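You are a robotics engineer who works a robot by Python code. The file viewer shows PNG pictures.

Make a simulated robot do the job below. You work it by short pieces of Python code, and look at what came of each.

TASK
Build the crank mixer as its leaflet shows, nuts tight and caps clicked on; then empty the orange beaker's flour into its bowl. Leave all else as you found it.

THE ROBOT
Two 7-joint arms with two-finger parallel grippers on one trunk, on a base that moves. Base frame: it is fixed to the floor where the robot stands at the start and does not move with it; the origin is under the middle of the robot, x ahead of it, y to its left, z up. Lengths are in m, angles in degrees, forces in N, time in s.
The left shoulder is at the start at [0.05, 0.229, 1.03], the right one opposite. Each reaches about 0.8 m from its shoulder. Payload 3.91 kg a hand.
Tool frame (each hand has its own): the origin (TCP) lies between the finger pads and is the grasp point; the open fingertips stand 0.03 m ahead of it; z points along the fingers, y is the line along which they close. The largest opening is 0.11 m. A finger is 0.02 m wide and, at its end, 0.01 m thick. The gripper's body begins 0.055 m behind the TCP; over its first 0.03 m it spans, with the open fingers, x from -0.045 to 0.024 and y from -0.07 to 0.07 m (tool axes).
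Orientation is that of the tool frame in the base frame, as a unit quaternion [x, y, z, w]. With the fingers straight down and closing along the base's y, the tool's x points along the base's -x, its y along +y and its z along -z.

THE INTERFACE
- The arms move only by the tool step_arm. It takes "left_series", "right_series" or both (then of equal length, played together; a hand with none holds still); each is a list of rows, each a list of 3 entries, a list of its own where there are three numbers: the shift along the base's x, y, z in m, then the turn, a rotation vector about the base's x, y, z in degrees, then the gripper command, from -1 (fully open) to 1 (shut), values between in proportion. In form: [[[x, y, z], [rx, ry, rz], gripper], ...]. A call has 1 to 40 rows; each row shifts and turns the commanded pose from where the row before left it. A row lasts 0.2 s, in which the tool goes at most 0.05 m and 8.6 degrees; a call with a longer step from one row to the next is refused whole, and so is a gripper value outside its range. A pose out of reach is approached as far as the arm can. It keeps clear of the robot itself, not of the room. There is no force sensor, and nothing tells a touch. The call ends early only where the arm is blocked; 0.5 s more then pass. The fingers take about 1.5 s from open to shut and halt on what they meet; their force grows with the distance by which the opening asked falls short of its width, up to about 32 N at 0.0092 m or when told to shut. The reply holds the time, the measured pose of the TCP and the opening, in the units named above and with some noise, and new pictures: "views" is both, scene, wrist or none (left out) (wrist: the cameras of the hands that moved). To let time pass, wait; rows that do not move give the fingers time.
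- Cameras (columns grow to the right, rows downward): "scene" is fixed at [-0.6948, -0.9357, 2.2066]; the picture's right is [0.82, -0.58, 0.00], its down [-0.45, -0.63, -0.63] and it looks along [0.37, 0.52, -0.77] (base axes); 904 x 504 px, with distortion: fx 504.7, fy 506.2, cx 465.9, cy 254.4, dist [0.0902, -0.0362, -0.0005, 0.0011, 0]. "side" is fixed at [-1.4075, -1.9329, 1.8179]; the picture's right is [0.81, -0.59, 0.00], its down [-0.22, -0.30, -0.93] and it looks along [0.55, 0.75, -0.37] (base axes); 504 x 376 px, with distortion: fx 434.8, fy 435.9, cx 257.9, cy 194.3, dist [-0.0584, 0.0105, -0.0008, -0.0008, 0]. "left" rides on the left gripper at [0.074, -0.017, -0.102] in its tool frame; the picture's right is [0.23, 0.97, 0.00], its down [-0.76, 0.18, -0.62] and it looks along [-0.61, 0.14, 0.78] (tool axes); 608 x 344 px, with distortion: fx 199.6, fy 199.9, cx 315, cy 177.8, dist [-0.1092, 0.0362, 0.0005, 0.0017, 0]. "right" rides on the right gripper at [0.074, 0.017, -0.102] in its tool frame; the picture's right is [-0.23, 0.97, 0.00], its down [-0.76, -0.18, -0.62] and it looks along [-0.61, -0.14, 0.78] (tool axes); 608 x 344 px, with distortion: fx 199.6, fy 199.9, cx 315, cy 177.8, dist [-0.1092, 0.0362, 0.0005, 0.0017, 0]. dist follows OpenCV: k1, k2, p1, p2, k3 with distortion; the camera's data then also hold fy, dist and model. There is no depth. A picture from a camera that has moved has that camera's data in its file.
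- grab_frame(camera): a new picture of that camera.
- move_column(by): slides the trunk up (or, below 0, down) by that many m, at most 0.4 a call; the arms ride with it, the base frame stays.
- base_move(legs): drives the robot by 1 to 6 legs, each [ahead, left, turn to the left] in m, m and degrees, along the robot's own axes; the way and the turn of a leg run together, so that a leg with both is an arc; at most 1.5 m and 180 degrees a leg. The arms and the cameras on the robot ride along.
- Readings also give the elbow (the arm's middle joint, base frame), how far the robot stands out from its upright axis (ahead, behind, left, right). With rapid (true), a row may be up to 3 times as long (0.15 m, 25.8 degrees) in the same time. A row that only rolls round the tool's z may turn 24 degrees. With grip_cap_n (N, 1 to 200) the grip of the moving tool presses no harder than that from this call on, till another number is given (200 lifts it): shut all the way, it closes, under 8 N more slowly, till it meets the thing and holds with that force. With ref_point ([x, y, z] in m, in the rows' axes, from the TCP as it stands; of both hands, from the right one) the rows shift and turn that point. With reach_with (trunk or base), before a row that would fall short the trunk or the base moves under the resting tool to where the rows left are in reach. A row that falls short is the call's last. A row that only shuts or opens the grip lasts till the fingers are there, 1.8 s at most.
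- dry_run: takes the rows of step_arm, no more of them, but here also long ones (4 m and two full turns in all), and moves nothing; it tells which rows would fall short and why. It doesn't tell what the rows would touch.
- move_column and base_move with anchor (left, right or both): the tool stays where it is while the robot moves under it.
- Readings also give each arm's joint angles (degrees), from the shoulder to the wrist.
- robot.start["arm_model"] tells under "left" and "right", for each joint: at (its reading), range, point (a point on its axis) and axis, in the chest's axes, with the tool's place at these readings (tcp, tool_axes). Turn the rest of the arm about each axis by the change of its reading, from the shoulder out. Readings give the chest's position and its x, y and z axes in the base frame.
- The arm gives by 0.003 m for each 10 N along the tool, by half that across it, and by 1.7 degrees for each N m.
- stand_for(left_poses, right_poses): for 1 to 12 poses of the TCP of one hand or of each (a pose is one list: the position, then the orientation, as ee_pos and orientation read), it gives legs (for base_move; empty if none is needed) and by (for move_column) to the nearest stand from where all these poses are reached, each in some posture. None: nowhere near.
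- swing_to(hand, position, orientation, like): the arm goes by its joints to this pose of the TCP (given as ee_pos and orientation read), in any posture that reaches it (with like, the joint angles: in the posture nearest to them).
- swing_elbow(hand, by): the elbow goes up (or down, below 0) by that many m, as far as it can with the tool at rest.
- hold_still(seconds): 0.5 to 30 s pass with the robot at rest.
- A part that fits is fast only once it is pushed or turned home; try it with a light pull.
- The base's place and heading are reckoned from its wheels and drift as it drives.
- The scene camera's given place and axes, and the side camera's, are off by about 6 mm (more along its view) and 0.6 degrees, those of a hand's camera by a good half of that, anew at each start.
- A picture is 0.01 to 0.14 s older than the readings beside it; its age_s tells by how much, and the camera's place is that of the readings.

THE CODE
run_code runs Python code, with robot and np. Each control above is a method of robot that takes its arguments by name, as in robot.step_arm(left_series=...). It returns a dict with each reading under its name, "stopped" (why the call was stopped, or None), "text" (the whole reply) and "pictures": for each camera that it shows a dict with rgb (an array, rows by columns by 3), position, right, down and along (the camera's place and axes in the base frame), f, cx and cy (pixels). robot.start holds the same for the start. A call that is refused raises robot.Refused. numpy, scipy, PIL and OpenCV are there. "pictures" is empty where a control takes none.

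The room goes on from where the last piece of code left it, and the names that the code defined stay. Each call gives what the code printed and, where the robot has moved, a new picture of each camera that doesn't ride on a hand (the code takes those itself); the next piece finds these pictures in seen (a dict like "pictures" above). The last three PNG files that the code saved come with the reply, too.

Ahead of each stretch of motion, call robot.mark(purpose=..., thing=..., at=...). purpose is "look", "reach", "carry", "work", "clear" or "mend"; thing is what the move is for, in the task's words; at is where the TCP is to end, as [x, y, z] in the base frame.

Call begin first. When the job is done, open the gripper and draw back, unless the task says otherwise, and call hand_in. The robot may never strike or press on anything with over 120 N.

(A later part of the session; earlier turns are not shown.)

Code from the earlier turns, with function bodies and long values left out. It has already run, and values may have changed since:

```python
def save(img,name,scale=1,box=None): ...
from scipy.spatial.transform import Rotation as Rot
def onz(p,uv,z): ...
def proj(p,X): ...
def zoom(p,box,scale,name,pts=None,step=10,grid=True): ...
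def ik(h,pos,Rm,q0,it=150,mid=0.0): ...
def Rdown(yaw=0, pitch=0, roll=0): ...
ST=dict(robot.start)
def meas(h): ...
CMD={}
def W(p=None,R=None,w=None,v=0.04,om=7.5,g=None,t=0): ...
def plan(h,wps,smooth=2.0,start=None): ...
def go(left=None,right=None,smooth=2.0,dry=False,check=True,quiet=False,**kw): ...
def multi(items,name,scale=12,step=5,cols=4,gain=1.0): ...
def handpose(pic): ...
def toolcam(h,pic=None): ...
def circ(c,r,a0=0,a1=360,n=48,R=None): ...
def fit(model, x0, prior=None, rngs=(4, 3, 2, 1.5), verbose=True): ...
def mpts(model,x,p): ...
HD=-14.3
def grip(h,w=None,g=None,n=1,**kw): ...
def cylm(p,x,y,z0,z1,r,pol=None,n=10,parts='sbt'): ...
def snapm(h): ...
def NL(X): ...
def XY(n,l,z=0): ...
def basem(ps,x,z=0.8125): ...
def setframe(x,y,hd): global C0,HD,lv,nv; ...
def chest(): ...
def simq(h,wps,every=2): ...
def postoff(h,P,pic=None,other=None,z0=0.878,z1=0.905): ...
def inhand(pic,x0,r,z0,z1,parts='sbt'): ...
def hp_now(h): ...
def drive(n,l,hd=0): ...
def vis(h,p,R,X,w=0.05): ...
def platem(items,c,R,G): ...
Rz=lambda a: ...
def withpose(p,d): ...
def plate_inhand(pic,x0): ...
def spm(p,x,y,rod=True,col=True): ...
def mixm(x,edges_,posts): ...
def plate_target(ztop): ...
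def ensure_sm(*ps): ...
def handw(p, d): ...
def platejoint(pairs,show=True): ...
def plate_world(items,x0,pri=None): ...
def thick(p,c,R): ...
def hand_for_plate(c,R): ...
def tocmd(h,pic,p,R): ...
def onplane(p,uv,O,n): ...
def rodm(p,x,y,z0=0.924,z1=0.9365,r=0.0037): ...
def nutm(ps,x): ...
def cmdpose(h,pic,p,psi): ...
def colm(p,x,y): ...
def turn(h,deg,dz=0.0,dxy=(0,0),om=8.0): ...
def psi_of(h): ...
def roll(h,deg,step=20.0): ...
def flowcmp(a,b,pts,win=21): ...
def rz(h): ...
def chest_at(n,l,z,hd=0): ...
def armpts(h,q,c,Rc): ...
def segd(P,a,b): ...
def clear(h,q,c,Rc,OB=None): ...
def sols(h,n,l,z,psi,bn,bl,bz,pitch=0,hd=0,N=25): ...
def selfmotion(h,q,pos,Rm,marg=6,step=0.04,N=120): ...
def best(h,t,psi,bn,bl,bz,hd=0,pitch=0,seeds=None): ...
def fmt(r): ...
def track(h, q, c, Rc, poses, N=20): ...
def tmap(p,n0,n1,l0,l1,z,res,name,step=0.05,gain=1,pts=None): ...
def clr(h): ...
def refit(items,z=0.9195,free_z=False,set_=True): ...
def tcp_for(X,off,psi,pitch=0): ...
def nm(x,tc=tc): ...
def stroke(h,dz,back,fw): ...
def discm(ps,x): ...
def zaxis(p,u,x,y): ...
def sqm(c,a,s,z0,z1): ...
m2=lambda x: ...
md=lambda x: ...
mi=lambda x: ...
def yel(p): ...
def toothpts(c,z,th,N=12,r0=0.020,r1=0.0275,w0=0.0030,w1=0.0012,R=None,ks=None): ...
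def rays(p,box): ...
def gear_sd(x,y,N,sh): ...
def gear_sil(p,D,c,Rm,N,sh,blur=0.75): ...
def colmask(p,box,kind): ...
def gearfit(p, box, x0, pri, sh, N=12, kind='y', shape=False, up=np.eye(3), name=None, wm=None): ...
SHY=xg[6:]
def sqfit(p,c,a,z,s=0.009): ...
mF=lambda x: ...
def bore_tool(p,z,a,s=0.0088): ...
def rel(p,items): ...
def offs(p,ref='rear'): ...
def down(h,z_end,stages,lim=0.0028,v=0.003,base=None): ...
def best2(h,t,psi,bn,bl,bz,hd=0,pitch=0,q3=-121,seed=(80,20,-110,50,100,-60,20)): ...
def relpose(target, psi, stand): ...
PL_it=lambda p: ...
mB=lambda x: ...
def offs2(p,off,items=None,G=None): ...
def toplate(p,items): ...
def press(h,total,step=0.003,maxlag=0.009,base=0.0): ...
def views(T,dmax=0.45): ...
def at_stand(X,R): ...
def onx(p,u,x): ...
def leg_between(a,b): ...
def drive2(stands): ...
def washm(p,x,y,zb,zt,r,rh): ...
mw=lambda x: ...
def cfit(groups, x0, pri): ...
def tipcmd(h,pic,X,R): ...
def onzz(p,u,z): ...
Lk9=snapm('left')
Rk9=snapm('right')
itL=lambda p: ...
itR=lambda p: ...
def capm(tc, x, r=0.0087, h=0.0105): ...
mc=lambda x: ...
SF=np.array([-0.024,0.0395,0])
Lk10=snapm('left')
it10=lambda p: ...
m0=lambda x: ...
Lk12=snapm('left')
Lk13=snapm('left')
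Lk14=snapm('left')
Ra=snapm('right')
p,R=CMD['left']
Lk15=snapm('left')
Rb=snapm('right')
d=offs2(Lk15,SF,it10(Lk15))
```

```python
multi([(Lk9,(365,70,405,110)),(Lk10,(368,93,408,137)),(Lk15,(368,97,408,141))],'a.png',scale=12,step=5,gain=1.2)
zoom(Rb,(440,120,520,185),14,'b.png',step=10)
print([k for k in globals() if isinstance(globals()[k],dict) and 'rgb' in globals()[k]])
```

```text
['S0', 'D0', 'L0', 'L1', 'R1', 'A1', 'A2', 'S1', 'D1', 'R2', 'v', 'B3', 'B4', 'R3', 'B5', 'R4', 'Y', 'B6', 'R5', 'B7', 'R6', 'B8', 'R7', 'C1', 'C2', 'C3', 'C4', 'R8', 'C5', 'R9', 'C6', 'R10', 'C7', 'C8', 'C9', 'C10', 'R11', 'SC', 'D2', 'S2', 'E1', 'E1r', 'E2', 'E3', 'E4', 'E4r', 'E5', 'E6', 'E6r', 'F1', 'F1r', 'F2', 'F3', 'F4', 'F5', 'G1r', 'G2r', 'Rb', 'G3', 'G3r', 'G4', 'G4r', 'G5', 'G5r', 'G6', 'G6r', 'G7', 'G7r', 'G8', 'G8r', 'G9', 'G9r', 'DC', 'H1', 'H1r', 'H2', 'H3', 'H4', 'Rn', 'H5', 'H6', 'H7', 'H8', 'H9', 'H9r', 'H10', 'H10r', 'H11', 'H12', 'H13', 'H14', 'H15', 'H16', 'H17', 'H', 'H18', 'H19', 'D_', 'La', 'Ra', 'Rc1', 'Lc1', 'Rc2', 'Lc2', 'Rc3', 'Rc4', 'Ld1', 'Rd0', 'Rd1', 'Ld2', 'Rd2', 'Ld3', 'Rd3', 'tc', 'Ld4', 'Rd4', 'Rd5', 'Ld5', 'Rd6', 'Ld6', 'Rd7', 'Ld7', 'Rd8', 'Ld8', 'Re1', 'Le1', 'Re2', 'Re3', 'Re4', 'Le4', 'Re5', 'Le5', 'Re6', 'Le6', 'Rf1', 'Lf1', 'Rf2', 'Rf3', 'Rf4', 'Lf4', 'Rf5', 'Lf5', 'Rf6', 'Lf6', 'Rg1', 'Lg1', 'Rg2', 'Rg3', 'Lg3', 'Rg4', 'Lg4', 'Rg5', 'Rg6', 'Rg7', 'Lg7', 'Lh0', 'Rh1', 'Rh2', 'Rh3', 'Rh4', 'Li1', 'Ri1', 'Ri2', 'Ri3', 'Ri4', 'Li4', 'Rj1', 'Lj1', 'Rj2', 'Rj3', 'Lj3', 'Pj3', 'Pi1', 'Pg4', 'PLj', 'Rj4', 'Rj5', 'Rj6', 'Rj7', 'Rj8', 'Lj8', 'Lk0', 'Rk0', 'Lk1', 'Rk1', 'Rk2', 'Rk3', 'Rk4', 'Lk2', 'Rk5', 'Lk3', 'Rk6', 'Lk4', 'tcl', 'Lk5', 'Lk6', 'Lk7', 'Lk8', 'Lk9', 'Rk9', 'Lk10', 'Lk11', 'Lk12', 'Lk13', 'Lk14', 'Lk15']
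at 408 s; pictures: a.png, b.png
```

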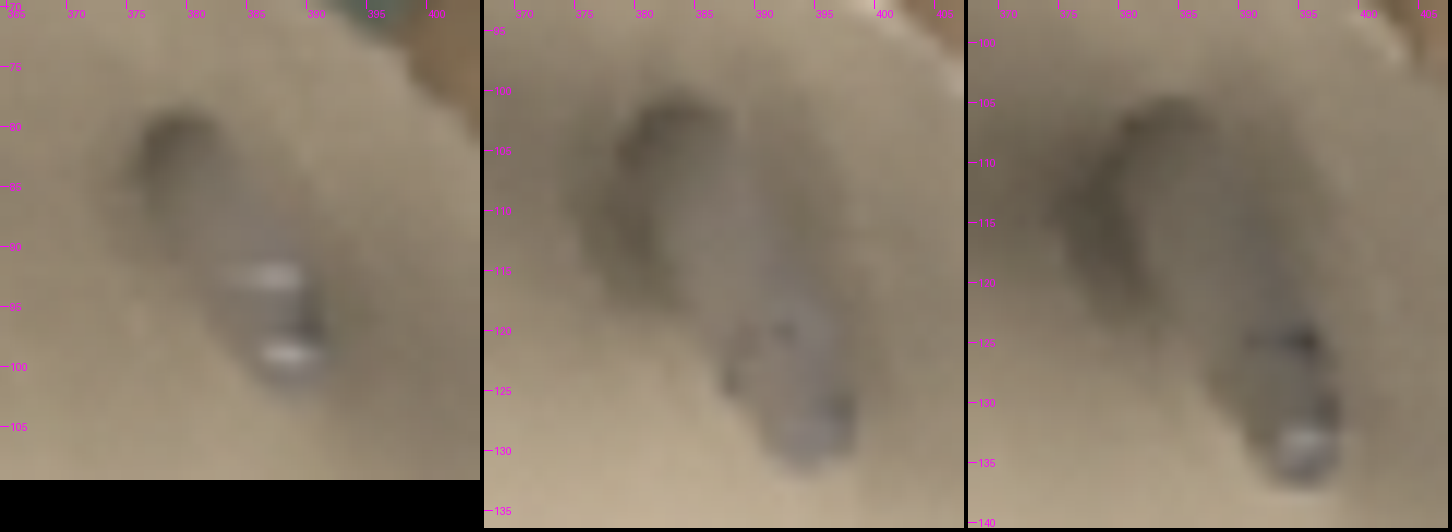

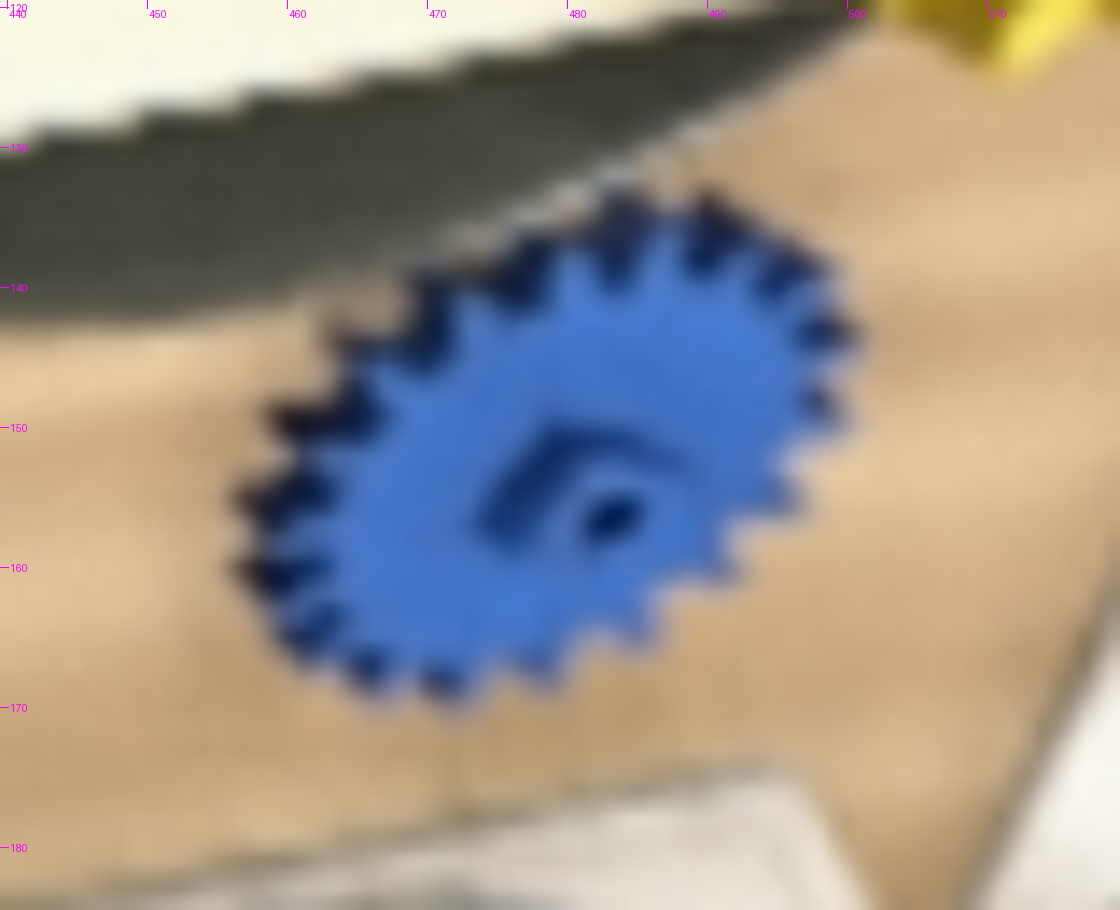

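```python
for pic,ub,ut,its in((Lk9,(379.6,82.6),(388.3,99.6),itL),(Lk10,(383,104.5),(394.6,128.5),it10),(Lk15,(384,109),(395.4,134),it10)):
    xr,_=refit(its(pic),free_z=True,set_=False)
    B_=onz(pic,ub,xr[3]); rel=Rz(-xr[2])@(B_-np.r_[xr[:2],0])
    best=min((np.linalg.norm(proj(pic,np.r_[B_[:2],z]).ravel()-ut),z) for z in np.arange(0.94,0.98,0.0005))
    print('base in plate',rel.round(4),'tip err px, z',np.round(best,4), 'h',round(best[1]-xr[3],4))
print(SHY)
```

```text
fit [  0.6148  -0.4419 -13.3479   0.9192] sd mm [ 0.07  0.07 47.09  0.11] n 145 med px 0.13
shift NL mm [-0.  0.] hd 0.0 z 0.9192
base in plate [-0.0659  0.0826  0.9192] tip err px, z [0.3083 0.957 ] h 0.0378
fit [  0.6143  -0.441  -13.1745   0.9188] sd mm [ 0.09  0.1  52.17  0.13] n 117 med px 0.13
shift NL mm [-0.7  0.8] hd 0.17 z 0.9188
base in plate [-0.0651  0.0822  0.9188] tip err px, z [0.4999 0.9575] h 0.0387
fit [  0.6149  -0.4423 -13.2429   0.9192] sd mm [ 0.1   0.1  54.73  0.13] n 111 med px 0.13
shift NL mm [ 0.1 -0.3] hd 0.11 z 0.9192
base in plate [-0.0657  0.0828  0.9192] tip err px, z [0.1857 0.9575] h 0.0383
[0.0196 0.0272 0.0034 0.0009 0.0092]
at 408 s; pictures: none, as the robot has not moved
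```

```python
PIN=np.array([-0.0658,0.0826,0])
SHB=np.array([0.0316,0.0392,0.0034,0.0011,0.0092])
c_=onz(Rb,(479,152),0.811); print(NL(c_))
best=None
for th in (0,5,10,15):
    x=gearfit(Rb,(450,136,506,175),[c_[0],c_[1],0.802,HD+th,0,0],[.005,.005,.0005,8,.3,.3],SHB,N=18,kind='b',name='a.png' )
    print(NL(x[:3]),(x[3]-HD)%20)
# boss corners
for z in (0.819,0.821,0.823):
    print(z,[NL(onz(Rb,u,z))[:2].round(4) for u in((483,156.5),)])
print([NL(onz(Rb,u,0.8112))[:2].round(4) for u in((473,157.3),(479,149.6),(487,151))])
```

```text
[0.1822 0.1093 0.811 ]
gear [  0.8228  -0.3765   0.8018 -21.8062  -0.0304   0.0016] sd [0.0005 0.0003 0.0004 0.1903 0.004  0.0041] rms 0.088
[0.1872 0.1116 0.8018] 11.541695473145959
gear [ 0.823  -0.3764  0.8017 -1.9463 -0.0249  0.0011] sd [0.0004 0.0003 0.0004 0.1924 0.0041 0.004 ] rms 0.088
[0.1874 0.1118 0.8017] 11.401523523070322
gear [ 0.8228 -0.3765  0.8018 -1.8188 -0.0295  0.0017] sd [0.0004 0.0003 0.0004 0.1898 0.004  0.0041] rms 0.088
[0.1873 0.1117 0.8018] 11.529048011880086
gear [ 0.8228 -0.3765  0.8018 -1.8095 -0.0305  0.0016] sd [0.0005 0.0003 0.0004 0.1903 0.004  0.0041] rms 0.088
[0.1872 0.1116 0.8018] 11.538313970268295
0.819 [array([0.1885, 0.1135])]
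0.821 [array([0.1868, 0.1118])]
0.823 [array([0.1851, 0.1101])]
[array([0.1925, 0.1001]), array([0.1763, 0.1077]), array([0.1832, 0.1246])]
at 408 s; pictures: a.png
```

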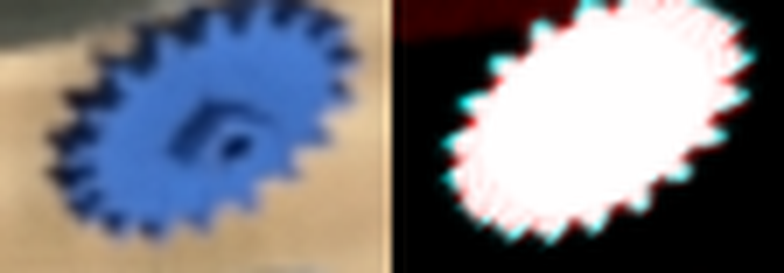

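```python
def segseg(a,b,c,d):
    s=np.linspace(0,1,12)[:,None]; A=a+(b-a)*s; B=c+(d-c)*s; return np.min(np.linalg.norm(A[:,None]-B[None],axis=2))
def sim2(left=None,right=None,every=2,smooth=2.0):
    Bs={h:(plan(h,w,smooth) if w is not None else plan(h,[W(t=1)])) for h,w in(('left',left),('right',right))}
    n=max(len(B) for B in Bs.values()); Bs={h:np.vstack([B,np.repeat(B[-1:],n-len(B),0)]) for h,B in Bs.items()}
    c,Rc=chest(); q={h:np.array(ST[h+'_joint angles'],float) for h in Bs}
    for i in range(n):
        S={}
        for h in Bs:
            b=Bs[h][i]; q[h],e1,e2=ik(h,Rc.T@(b[:3]-c),Rc.T@Rot.from_quat(b[3:7]).as_matrix(),q[h],40)
            P,tcp,R=armpts(h,q[h],c,Rc); cam=tcp+R@[0.074,0,-0.102]
            S[h]=([(P[1],P[3]),(P[3],P[5]),(P[5],tcp),(cam,cam-R[:,2]*0.03)],tcp,P[3],e1)
        if i%every==0 or i==n-1:
            dm=min(segseg(*a,*b) for a in S['left'][0] for b in S['right'][0])
            print(i,'L',NL(S['left'][1]).round(3),q['left'].round(0),'R',NL(S['right'][1]).round(3),q['right'].round(0),'d %.3f'%dm,'leaf',clear('left',q['left'],c,Rc).min().round(2),clear('right',q['right'],c,Rc).min().round(2),round(S['left'][3],3),round(S['right'][3],3))
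GW=np.array([0.001,0,0.0311])
p,R=CMD['left']
wl=[W(np.r_[p[:2],1.02],v=0.02),W(XY(0.12,0.10,1.00),Rdown(HD+55)),W(XY(0.186,0.111,0.885),Rdown(HD+66.5),w=0.04)]
wr=[W(t=4),W(XY(-0.066,0.0826,1.02),Rdown(HD+0)),W(XY(-0.066,0.0826,1.005),v=0.012)]
sim2(wl,wr)
```

```text
0 L [-0.034  0.037  0.989] [  99.   13. -108.  128.  -98.   78.  -45.] R [-0.003 -0.172  1.03 ] [  98.   57. -100.  136.   91.  -85.   79.] d 0.183 leaf 0.54 0.26 0.0 0.0
2 L [-0.032  0.037  1.007] [ 102.   14. -105.  128.  -94.   79.  -45.] R [-0.003 -0.172  1.03 ] [ 95.  57. -97. 136.  90. -86.  79.] d 0.181 leaf 0.54 0.26 0.0 0.0
4 L [0.009 0.054 1.014] [ 102.   20. -105.  123.  -91.   79.  -48.] R [-0.003 -0.172  1.03 ] [ 94.  57. -96. 136.  90. -87.  79.] d 0.183 leaf 0.55 0.26 0.0 0.0
6 L [0.071 0.08  1.006] [  97.   27. -104.  113.  -90.   79.  -50.] R [-0.012 -0.135  1.029] [ 95.  49. -96. 136.  90. -86.  87.] d 0.162 leaf 0.57 0.24 0.0 0.0
8 L [0.127 0.1   0.983] [  92.   28. -102.  101.  -90.   79.  -51.] R [-0.031 -0.059  1.026] [ 96.  31. -98. 133.  91. -83. 102.] d 0.152 leaf 0.59 0.25 0.0 0.0
10 L [0.167 0.108 0.919] [  83.   26. -101.   88.  -96.   76.  -52.] R [-0.05   0.018  1.023] [ 98.  13. -99. 126.  92. -80. 111.] d 0.185 leaf 0.6 0.31 0.0 0.0
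12 L [0.186 0.111 0.885] [ 78.  23. -99.  80. -99.  74. -54.] R [-0.065  0.078  1.015] [ 97.   1. -99. 117.  93. -79. 115.] d 0.211 leaf 0.61 0.36 0.0 0.0
14 L [0.186 0.111 0.885] [  77.   23.  -98.   80. -100.   75.  -54.] R [-0.066  0.083  1.005] [  96.   -0. -100.  116.   91.  -79.  116.] d 0.209 leaf 0.61 0.36 0.0 0.0
at 408 s; pictures: none, as the robot has not moved
```

```python
p,R=CMD['left']
go(left=[W(np.r_[p[:2],0.9828],v=0.005)],smooth=1)
robot.mark(purpose='clear',thing='second red cap',at=[float(v) for v in np.r_[p[:2],1.02]])
grip('left',w=0.032)
p,R=CMD['left']
robot.mark(purpose='carry',thing='orange washer (the left hand goes on to the blue gear)',at=[float(v) for v in XY(-0.066,0.0826,1.0)])
wl=[W(np.r_[p[:2],1.02],v=0.025),W(XY(0.12,0.10,1.00),Rdown(HD+55)),W(XY(0.186,0.111,0.885),Rdown(HD+66.5),w=0.04)]
wr=[W(t=5),W(XY(-0.066,0.0826,1.022),Rdown(HD+0)),W(XY(-0.066,0.0826,1.008),v=0.012)]
go(left=wl,right=wr)
Ll1=snapm('left'); Rl1=snapm('right')
save(Ll1['rgb'],'a.png',2); save(Rl1['rgb'],'b.png',2)
```

```text
left at [ 0.5919 -0.3981  0.9859] meas-cmd mm [1.4 0.6 3.1] rot [-0.  -0.1  0.5] w 0.0168 q [ 100.   13. -108.  128.  -98.   77.  -44.] t 408.8
left at [ 0.5929 -0.3984  0.9814] meas-cmd mm [ 2.4  0.3 -1.4] rot [ 0.1 -0.2  0.5] w 0.0318 q [  99.   12. -109.  127.  -99.   77.  -44.] t 409.5
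left at [ 0.8228 -0.3729  0.8857] meas-cmd mm [1.4 4.  0.7] rot [ 0.5 -0.3  0.1] w 0.0401 q [  85.   21. -111.   80.  -91.   67.  -53.] t 412.9
right at [ 0.5721 -0.3469  1.004 ] meas-cmd mm [ 2.4 -0.6 -4. ] rot [-0.2  0.3 -0.1] w 0.0265 q [  95.    0. -100.  116.   90.  -79.  115.] t 412.9
snap 194 left pose-cmd mm [1.2 3.1 0.7] [ 0.49 -0.26  0.1 ]
snap 195 right pose-cmd mm [ 2.4 -0.3 -4.6] [-0.19  0.27 -0.1 ]
at 413 s; pictures: scene, side, a.png, b.png
```

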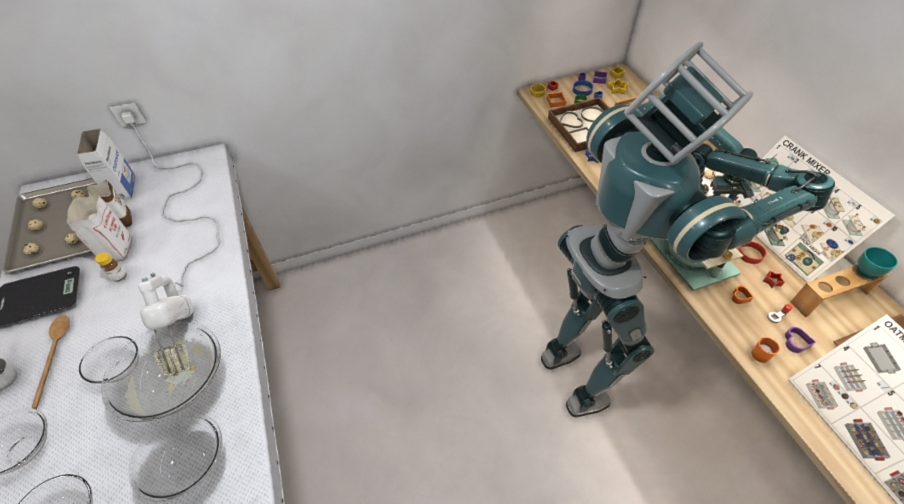

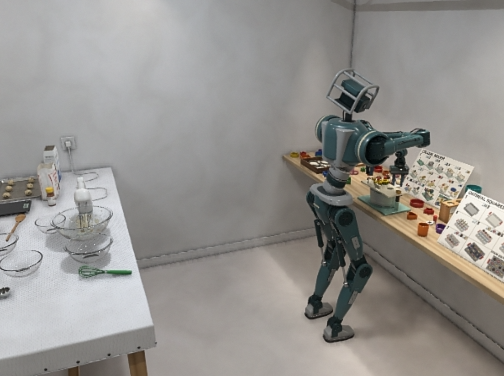

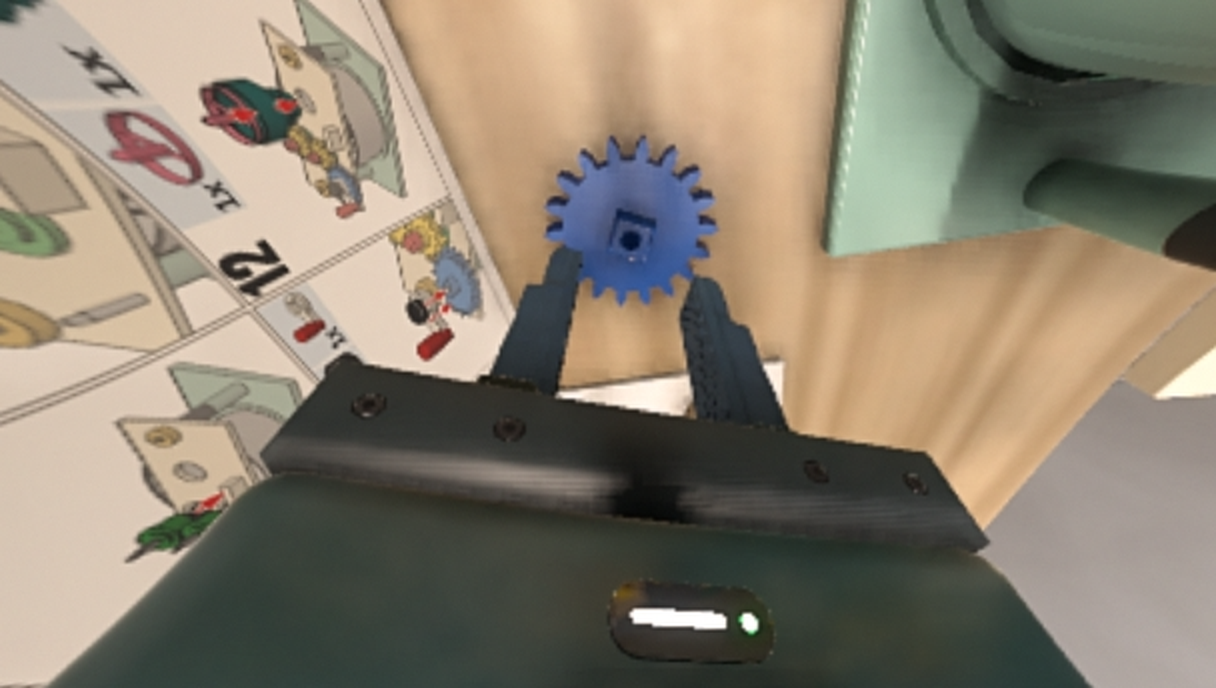

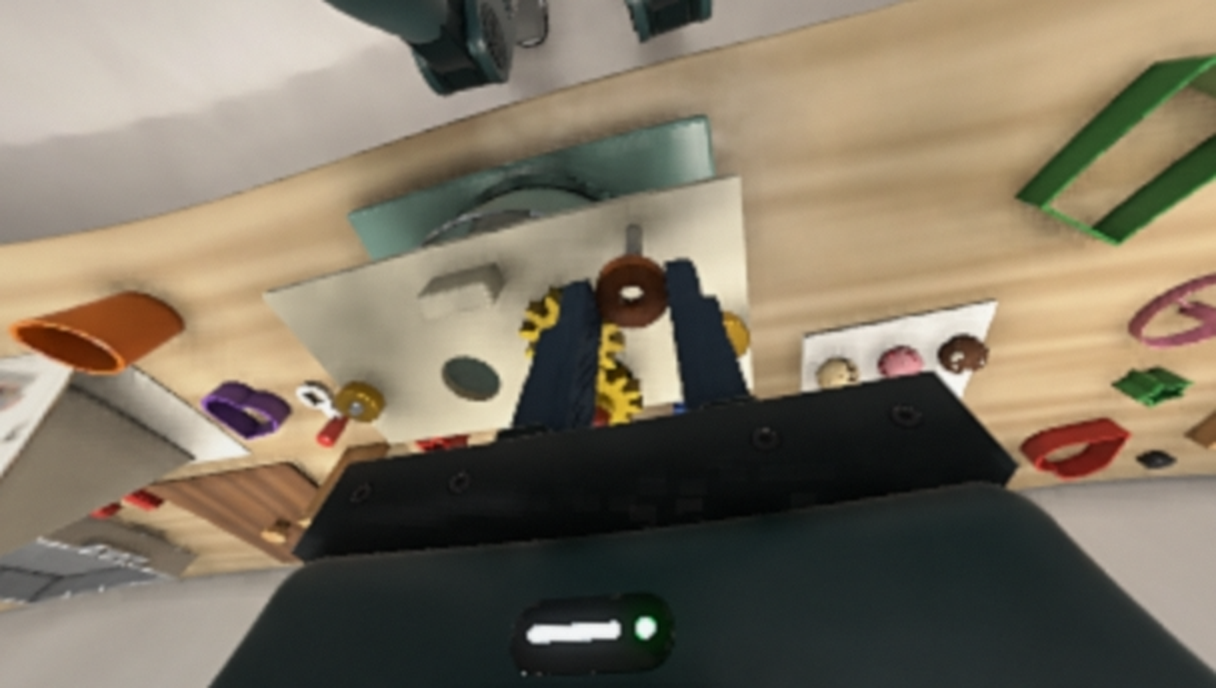

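```python
itW=lambda p:[(p,'F',0.03,0.97),(p,'R',0.03,0.4),(p,'L',0.03,0.45),(p,'hop')]
tcr=toolcam('right',Rl1)
def washt(tc,x):
    # tool frame: z down. x: cx,cy,zt,tilt_y
    Rc=Rot.from_rotvec([0,np.radians(x[3]),0]).as_matrix()@Rdown(0).T
    c=np.array(x[:3]); up=Rc[:,2]; v=Rc.T@(np.array(tc['position'])-c); a=np.degrees(np.arctan2(v[1],v[0]))
    return [(tc,circ(c,x[4],a+120,a+240,14,R=Rc)),(tc,circ(c-x[5]*up,x[4],a-55,a+55,14,R=Rc)),(tc,circ(c,x[6],a-50,a+50,7,R=Rc)),(tc,circ(c-x[5]*up,x[6],a+130,a+230,7,R=Rc))]
tcr=toolcam('right',Rk9)
mw=lambda x:washt(tcr,x)
xw=fit(mw,[0.001,0,0.0236,0,0.0135,0.0075,0.0043],[.002,.002,.001,2,.0003,.001,.0005],(2,1.5,1.2))
multi([(Rk9,(290,120,342,170),mpts(mw,xw,tcr)),(Rl1,(290,105,342,170))],'a.png',scale=13,step=5,gain=1.6)
GO=np.array([xw[0],xw[1],0.0311]); d=offs2(Rl1,PIN,itW(Rl1))
zoom(Ll1,(295,95,340,140),20,'b.png',step=5)
```

```text
fit [0.0013 0.0003 0.0237 0.1405 0.0134 0.0074 0.0045] sd mm [   0.57    0.17    0.91 1544.04    0.16    0.7     0.25] n 42 med px 0.08
fit [  0.6144  -0.4408 -13.7505   0.9184] sd mm [ 0.1   0.11 71.07  0.12] n 106 med px 0.13
shift NL mm [-0.7  1.1] hd -0.4 z 0.9184
part-target mm n,l 0.9 -1.1 z 0.9723
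at 413 s; pictures: a.png, b.png
```

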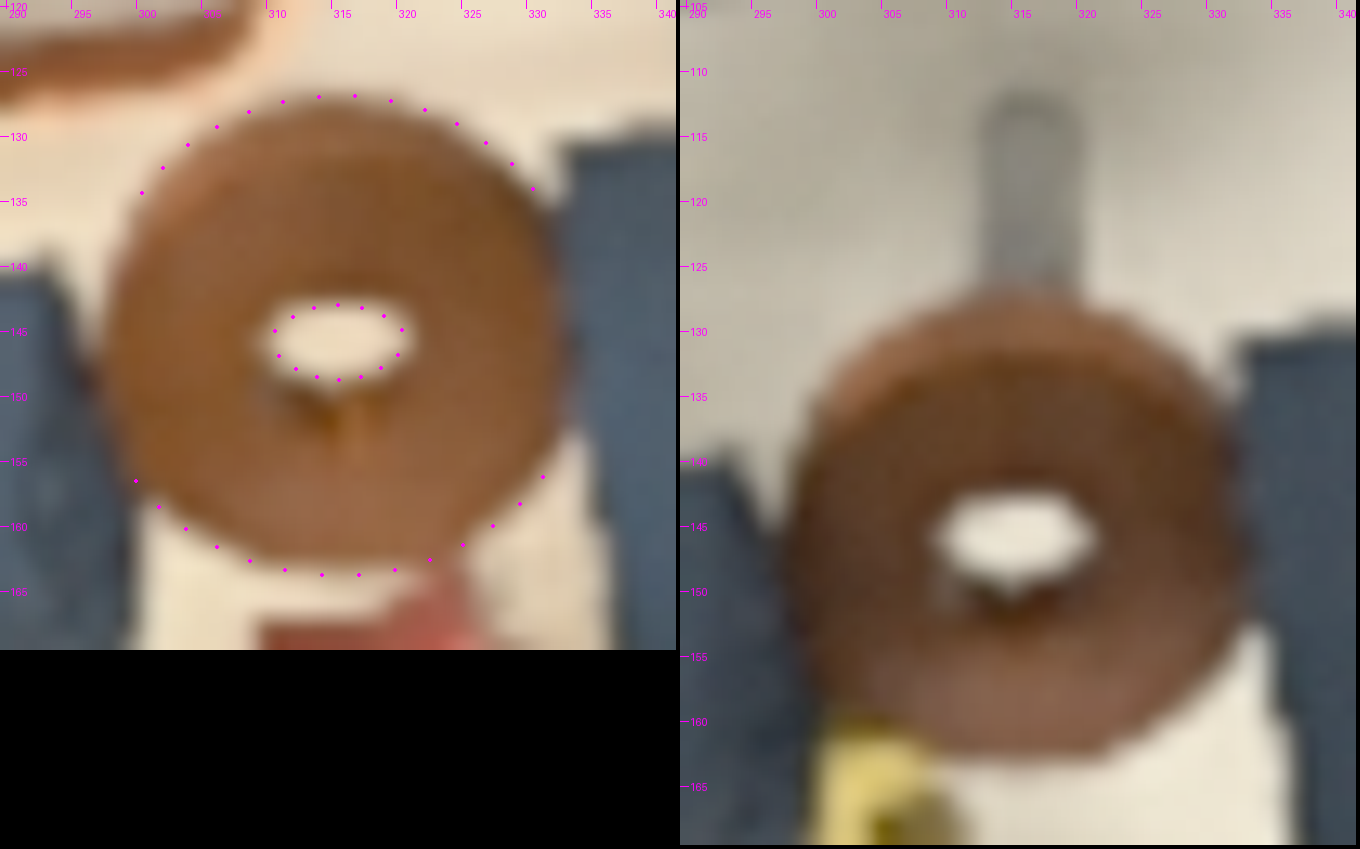

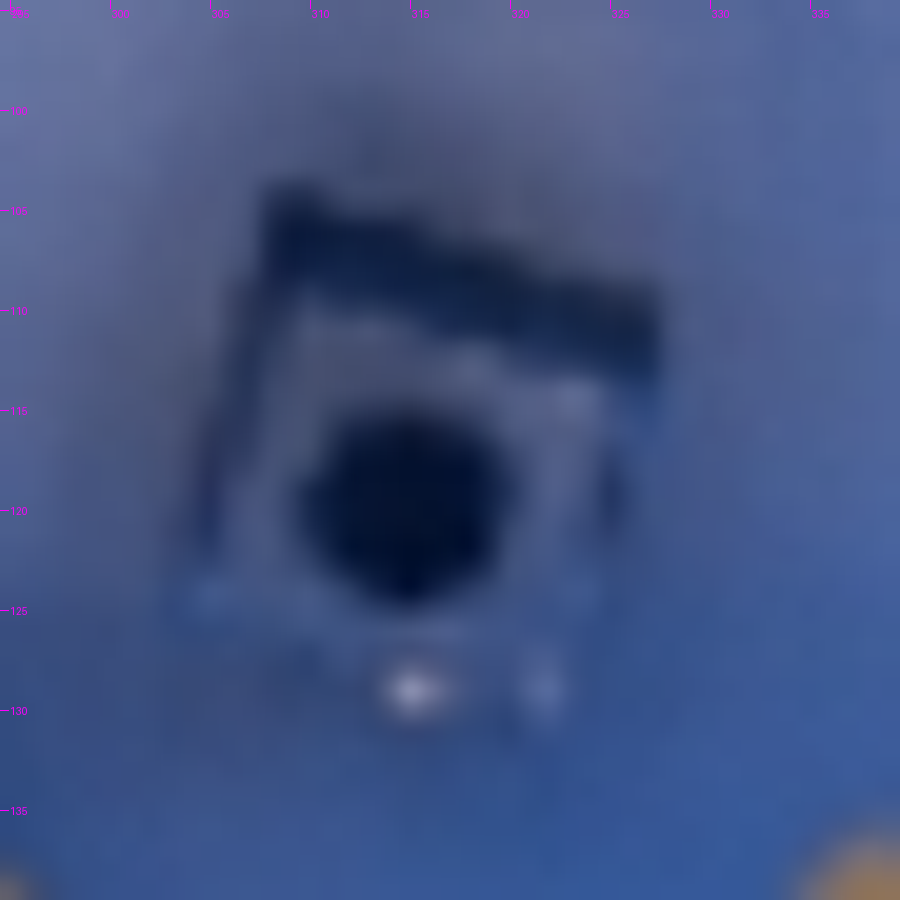

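```python
xr,_=refit(itW(Rl1),free_z=True,set_=False)
def pinm(p,x,xr):
    P=np.r_[xr[:2],0]+Rz(xr[2])@[x[0],x[1],0]
    return cylm(p,P[0],P[1],xr[3],xr[3]+0.015,x[2],parts='sb')
mp=lambda x:pinm(Rl1,x,xr)
xp=fit(mp,[PIN[0],PIN[1],0.0038],[.002,.002,.0005],(2,1.5,1.2))
c_=onz(Ll1,(315,108),0.811)
xg=gearfit(Ll1,(268,62,362,158),[c_[0],c_[1],0.802,HD+11.5,0,0],[.005,.005,.0005,8,.3,.3],SHB,N=18,kind='b',shape=True,name='a.png',wm=(lambda m:m)(np.where((np.mgrid[62:158,268:362][0]>120)&((np.mgrid[62:158,268:362][1]<293)|(np.mgrid[62:158,268:362][1]>338)),0,1).astype(float)))
print(NL(xg[:3]),(xg[3]-HD)%20)
def bossm(p,x):
    P=[np.r_[x[:2],0]+Rz(x[2])@[sx*x[3]/2,sy*x[3]/2,0] for sx,sy in((1,1),(1,-1),(-1,-1),(-1,1))]
    return P
for u in((307.8,103.8),(327.5,109)): print(NL(onz(Ll1,u,0.8112)))
a_,b_=[NL(onz(Ll1,u,0.8112)) for u in((307.8,103.8),(327.5,109))]; print(np.degrees(np.arctan2(*(a_-b_)[1::-1])),np.linalg.norm(a_-b_))
for z in(0.818,0.820,0.822): print(z,NL(onz(Ll1,(314.8,119.6),z)))
```

```text
fit [  0.6144  -0.4408 -13.7505   0.9184] sd mm [ 0.1   0.11 71.07  0.12] n 106 med px 0.13
shift NL mm [-0.7  1.1] hd -0.4 z 0.9184
fit [-0.0661  0.0826  0.0038] sd mm [0.25 0.11 0.11] n 30 med px 0.08
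gear [ 0.8225 -0.3765  0.802  -1.4698  0.0036  0.001   0.0312  0.039   0.0028  0.0007  0.0087] sd [0.0001 0.0002 0.0005 0.0605 0.0041 0.0042] rms 0.089
[0.1869 0.1116 0.802 ] 11.878055786132155
[0.191  0.0992 0.8112]
[0.1746 0.1071 0.8112]
-25.495140112753962 0.01826616314210108
0.818 [0.1871 0.1121 0.818 ]
0.82 [0.187  0.1113 0.82  ]
0.822 [0.1868 0.1105 0.822 ]
at 413 s; pictures: a.png
```

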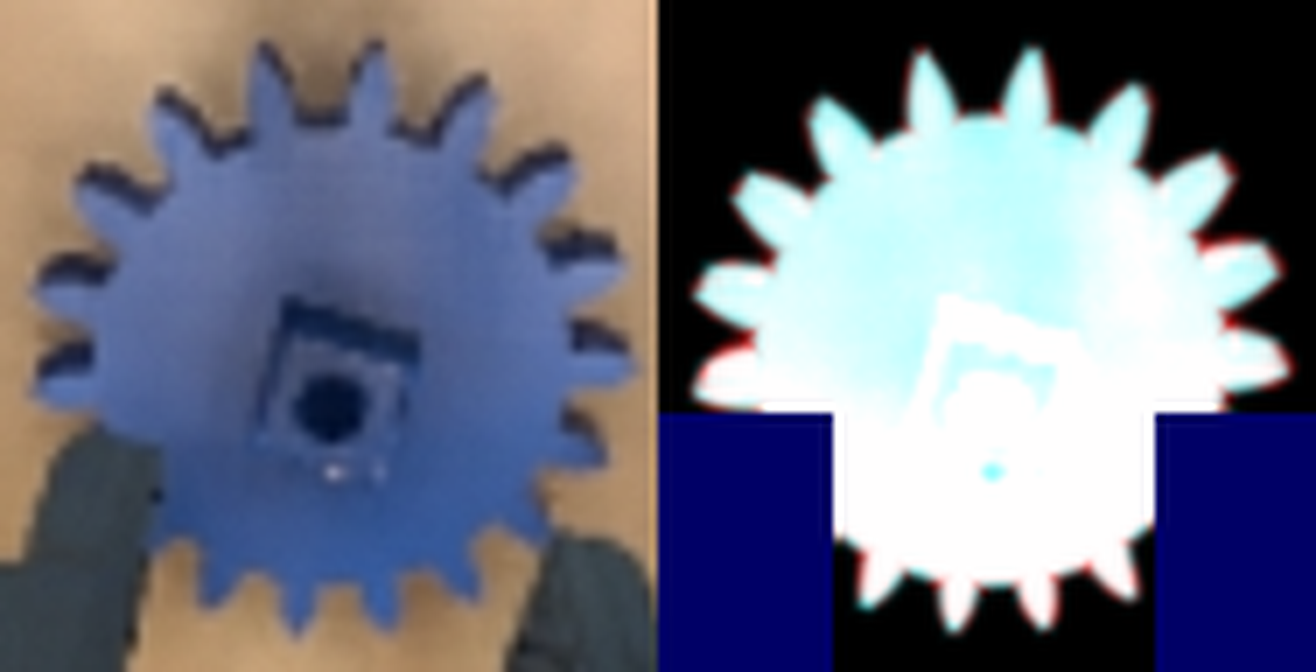

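```python
PIN=np.array([-0.066,0.0826,0])
d=offs2(Rl1,PIN,itW(Rl1))
p,R=CMD['right']
psiB=63.0
pl,Rl=cmdpose('left',Ll1,np.r_[xg[:2],0.846],psiB)
robot.mark(purpose='carry',thing='orange washer (the left hand reaches for the blue gear)',at=[float(v) for v in XY(-0.066,0.0826,0.951)])
go(right=[W(p-np.r_[d[:2],0]+[0,0,-0.006],v=0.004),W(p-np.r_[d[:2],0]+[0,0,-0.0125],v=0.003)],left=[W(pl+[0,0,0.012],Rl,v=0.015,w=0.03),W(pl,v=0.006)],smooth=1.2)
Rl2=snapm('right'); Ll2=snapm('left'); d=offs2(Rl2,PIN,itW(Rl2))
multi([(Rl2,(285,105,345,170)),(Ll2,(285,110,345,175))],'a.png',scale=11,step=5,gain=1.4)
```

```text
fit [  0.6144  -0.4408 -13.7505   0.9184] sd mm [ 0.1   0.11 71.07  0.12] n 106 med px 0.13
shift NL mm [-0.7  1.1] hd -0.4 z 0.9184
part-target mm n,l 1.1 -1.1 z 0.9723
left at [ 0.821  -0.3785  0.8464] meas-cmd mm [-0.3  1.2  1.1] rot [0.3 0.1 0.5] w 0.0305 q [  80.   19. -112.   75.  -92.   63.  -58.] t 414.9
right at [ 0.5718 -0.3444  0.9912] meas-cmd mm [ 2.9  0.6 -4.3] rot [-0.2  0.4 -0.1] w 0.0264 q [  94.   -1. -101.  115.   89.  -78.  116.] t 414.9
snap 196 right pose-cmd mm [ 2.7  0.7 -3.6] [-0.23  0.38 -0.13]
snap 197 left pose-cmd mm [0.5 0.  0.6] [0.17 0.1  0.55]
fit [  0.6142  -0.4412 -13.8091   0.9188] sd mm [ 0.1   0.11 67.69  0.12] n 104 med px 0.12
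shift NL mm [-0.8  0.6] hd -0.46 z 0.9188
part-target mm n,l 0.0 1.4 z 0.9608
at 415 s; pictures: scene, side, a.png
```

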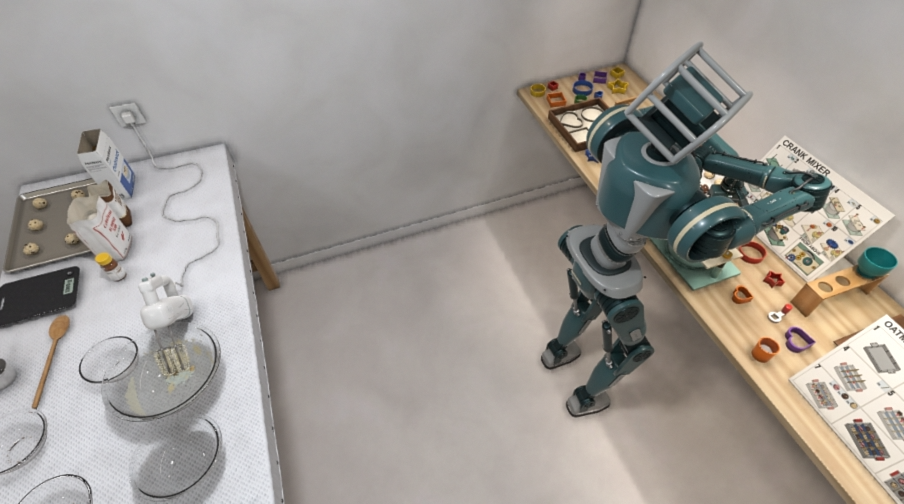

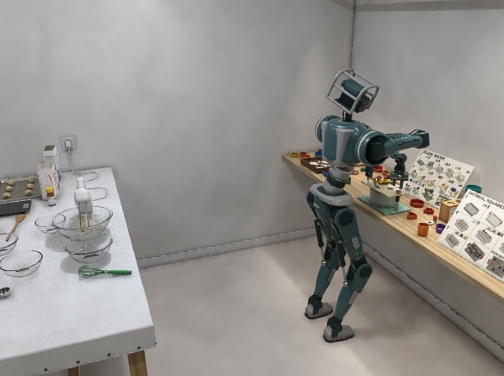

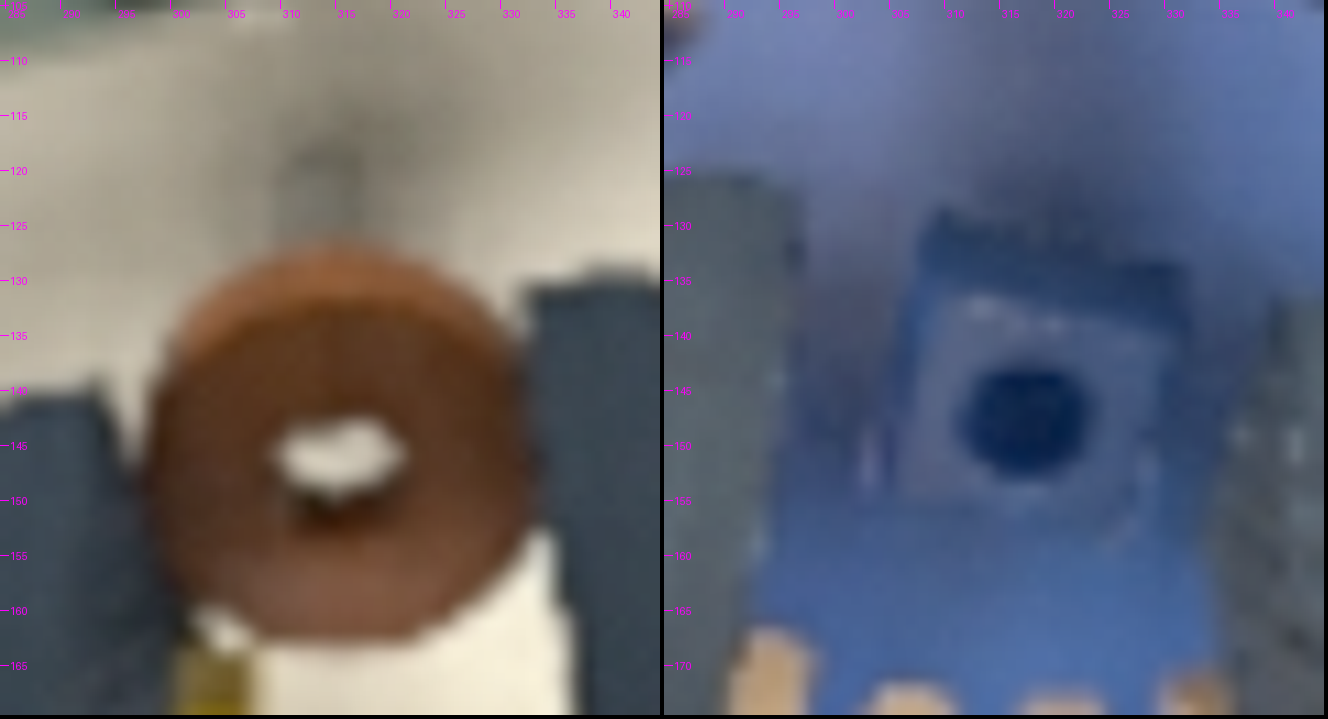

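```python
hp,hR=handpose(Ll2)
Bc=onz(Ll2,(317.3,147.9),0.8195); print('bore-hand in tool',(hR.T@(Bc-hp)).round(4),NL(Bc))
a_,b_=[onz(Ll2,u,0.8107) for u in((308.5,128.7),(332,133.6))]; e=hR.T@(b_-a_); print('boss edge in tool deg',np.degrees(np.arctan2(e[0],e[1])),np.linalg.norm(e))
pl,Rl=cmdpose('left',Ll2,np.r_[Bc[:2],0.8420],psiB)
p,R=CMD['right']
go(right=[W(p-np.r_[d[:2],0]+[0,0,-0.001],t=1),W(p-np.r_[d[:2],0]+[0,0,-0.007],t=2)],left=[W(pl,Rl,t=2.5)],smooth=0.8)
Rl3=snapm('right'); Ll3=snapm('left'); d=offs2(Rl3,PIN,itW(Rl3))
multi([(Rl3,(285,105,345,170)),(Ll3,(285,110,345,175))],'a.png',scale=11,step=5,gain=1.4)
```

```text
bore-hand in tool [-0.0021  0.0012  0.0264] [0.1867 0.1106 0.8195]
boss edge in tool deg 0.1601914395661637 0.01814793903876881
left at [ 0.822  -0.3766  0.8419] meas-cmd mm [0.5 0.8 0.5] rot [ 0.1 -0.3  0.4] w 0.0305 q [  80.   19. -112.   75.  -94.   63.  -58.] t 416.2
right at [ 0.5711 -0.3461  0.9843] meas-cmd mm [ 2.6  0.3 -4.2] rot [-0.3  0.5  0. ] w 0.0264 q [  93.   -1. -102.  115.   88.  -78.  115.] t 416.2
snap 198 right pose-cmd mm [ 2.6  1.4 -4.2] [-0.33  0.47 -0.05]
snap 199 left pose-cmd mm [1.1 0.9 0.8] [ 0.04 -0.3   0.51]
fit [  0.6143  -0.4413 -13.7816   0.9193] sd mm [ 0.1   0.1  66.94  0.11] n 101 med px 0.13
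shift NL mm [-0.6  0.5] hd -0.43 z 0.9193
part-target mm n,l -0.4 0.7 z 0.9532
at 416 s; pictures: scene, side, a.png
```

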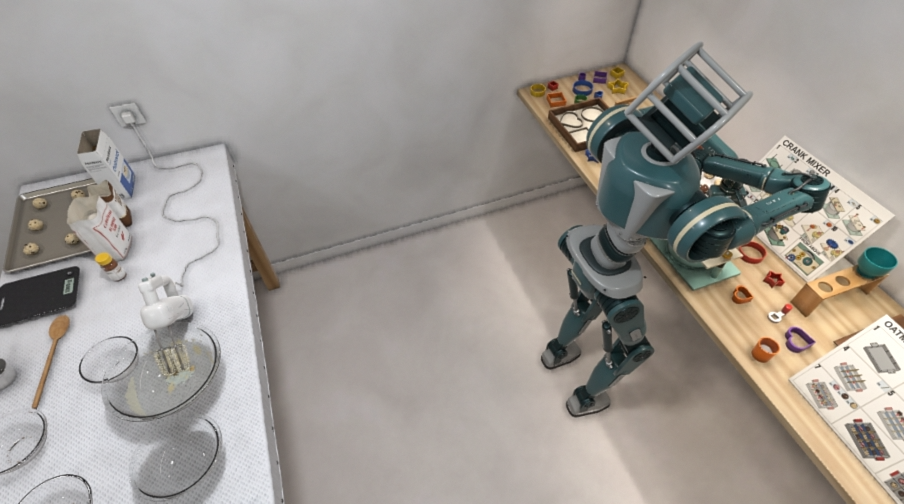

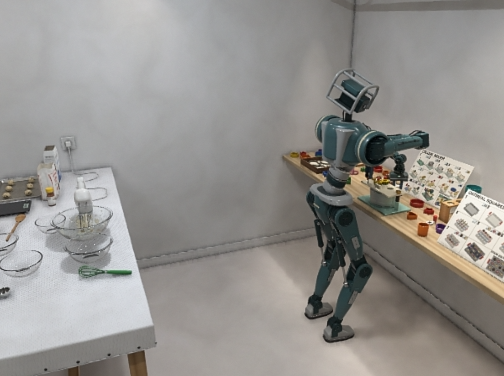

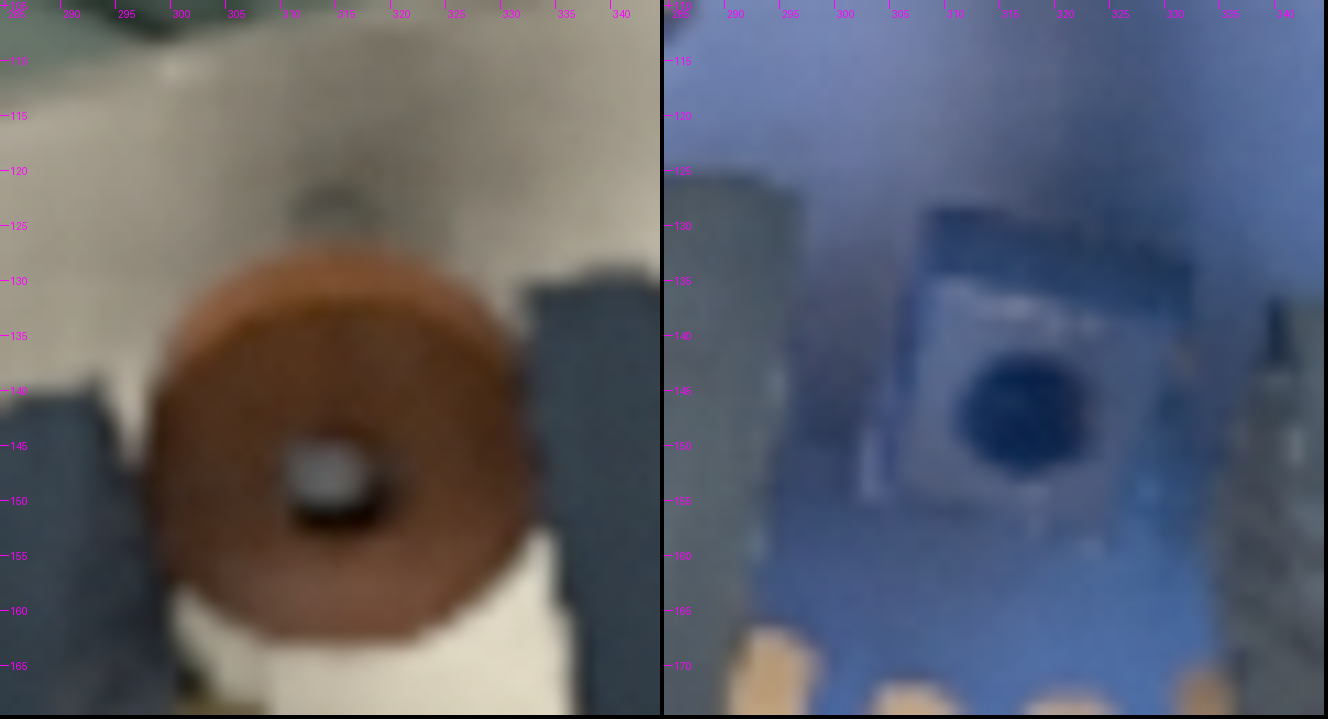

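```python
p,R=CMD['right']; CMD['right']=(p,R)
go(right=[W(p-np.r_[d[:2],0]+[0,0,-0.003],t=1),W(p-np.r_[d[:2],0]+[0,0,-0.010],t=2)],smooth=0.8)
e=meas('right')[0][2]-CMD['right'][0][2]; print(e)
if e<-0.002:
    ok=down('right',CMD['right'][0][2]-0.0225,[0.012,0.012],base=-0.0042,v=0.005)
Rl4=snapm('right'); d=offs2(Rl4,PIN,itW(Rl4))
multi([(Rl4,(270,105,360,185))],'a.png',scale=10,step=5,gain=1.4)
```

```text
right at [ 0.5702 -0.3454  0.9751] meas-cmd mm [ 1.5  1.8 -3.4] rot [-0.   0.7  0.1] w 0.0263 q [  92.   -1. -103.  115.   86.  -77.  115.] t 417.4
-0.0033999999999996255
right at [ 0.5695 -0.3458  0.9639] meas-cmd mm [ 0.8  1.4 -2.6] rot [-0.2  0.5  0. ] w 0.0263 q [  91.   -1. -105.  114.   85.  -76.  116.] t 418.6
right at [ 0.5708 -0.3452  0.9535] meas-cmd mm [ 2.1  2.  -2.5] rot [-0.   0.6  0. ] w 0.0263 q [  90.   -1. -106.  114.   84.  -76.  116.] t 419.6
snap 200 right pose-cmd mm [ 1.6  1.9 -2.1] [-0.06  0.56 -0.01]
fit [  0.6147  -0.4411 -13.8104   0.9183] sd mm [ 0.09  0.09 61.09  0.09] n 92 med px 0.12
shift NL mm [-0.3  0.8] hd -0.46 z 0.9183
part-target mm n,l -1.5 0.1 z 0.9228
at 420 s; pictures: scene, side, a.png
```

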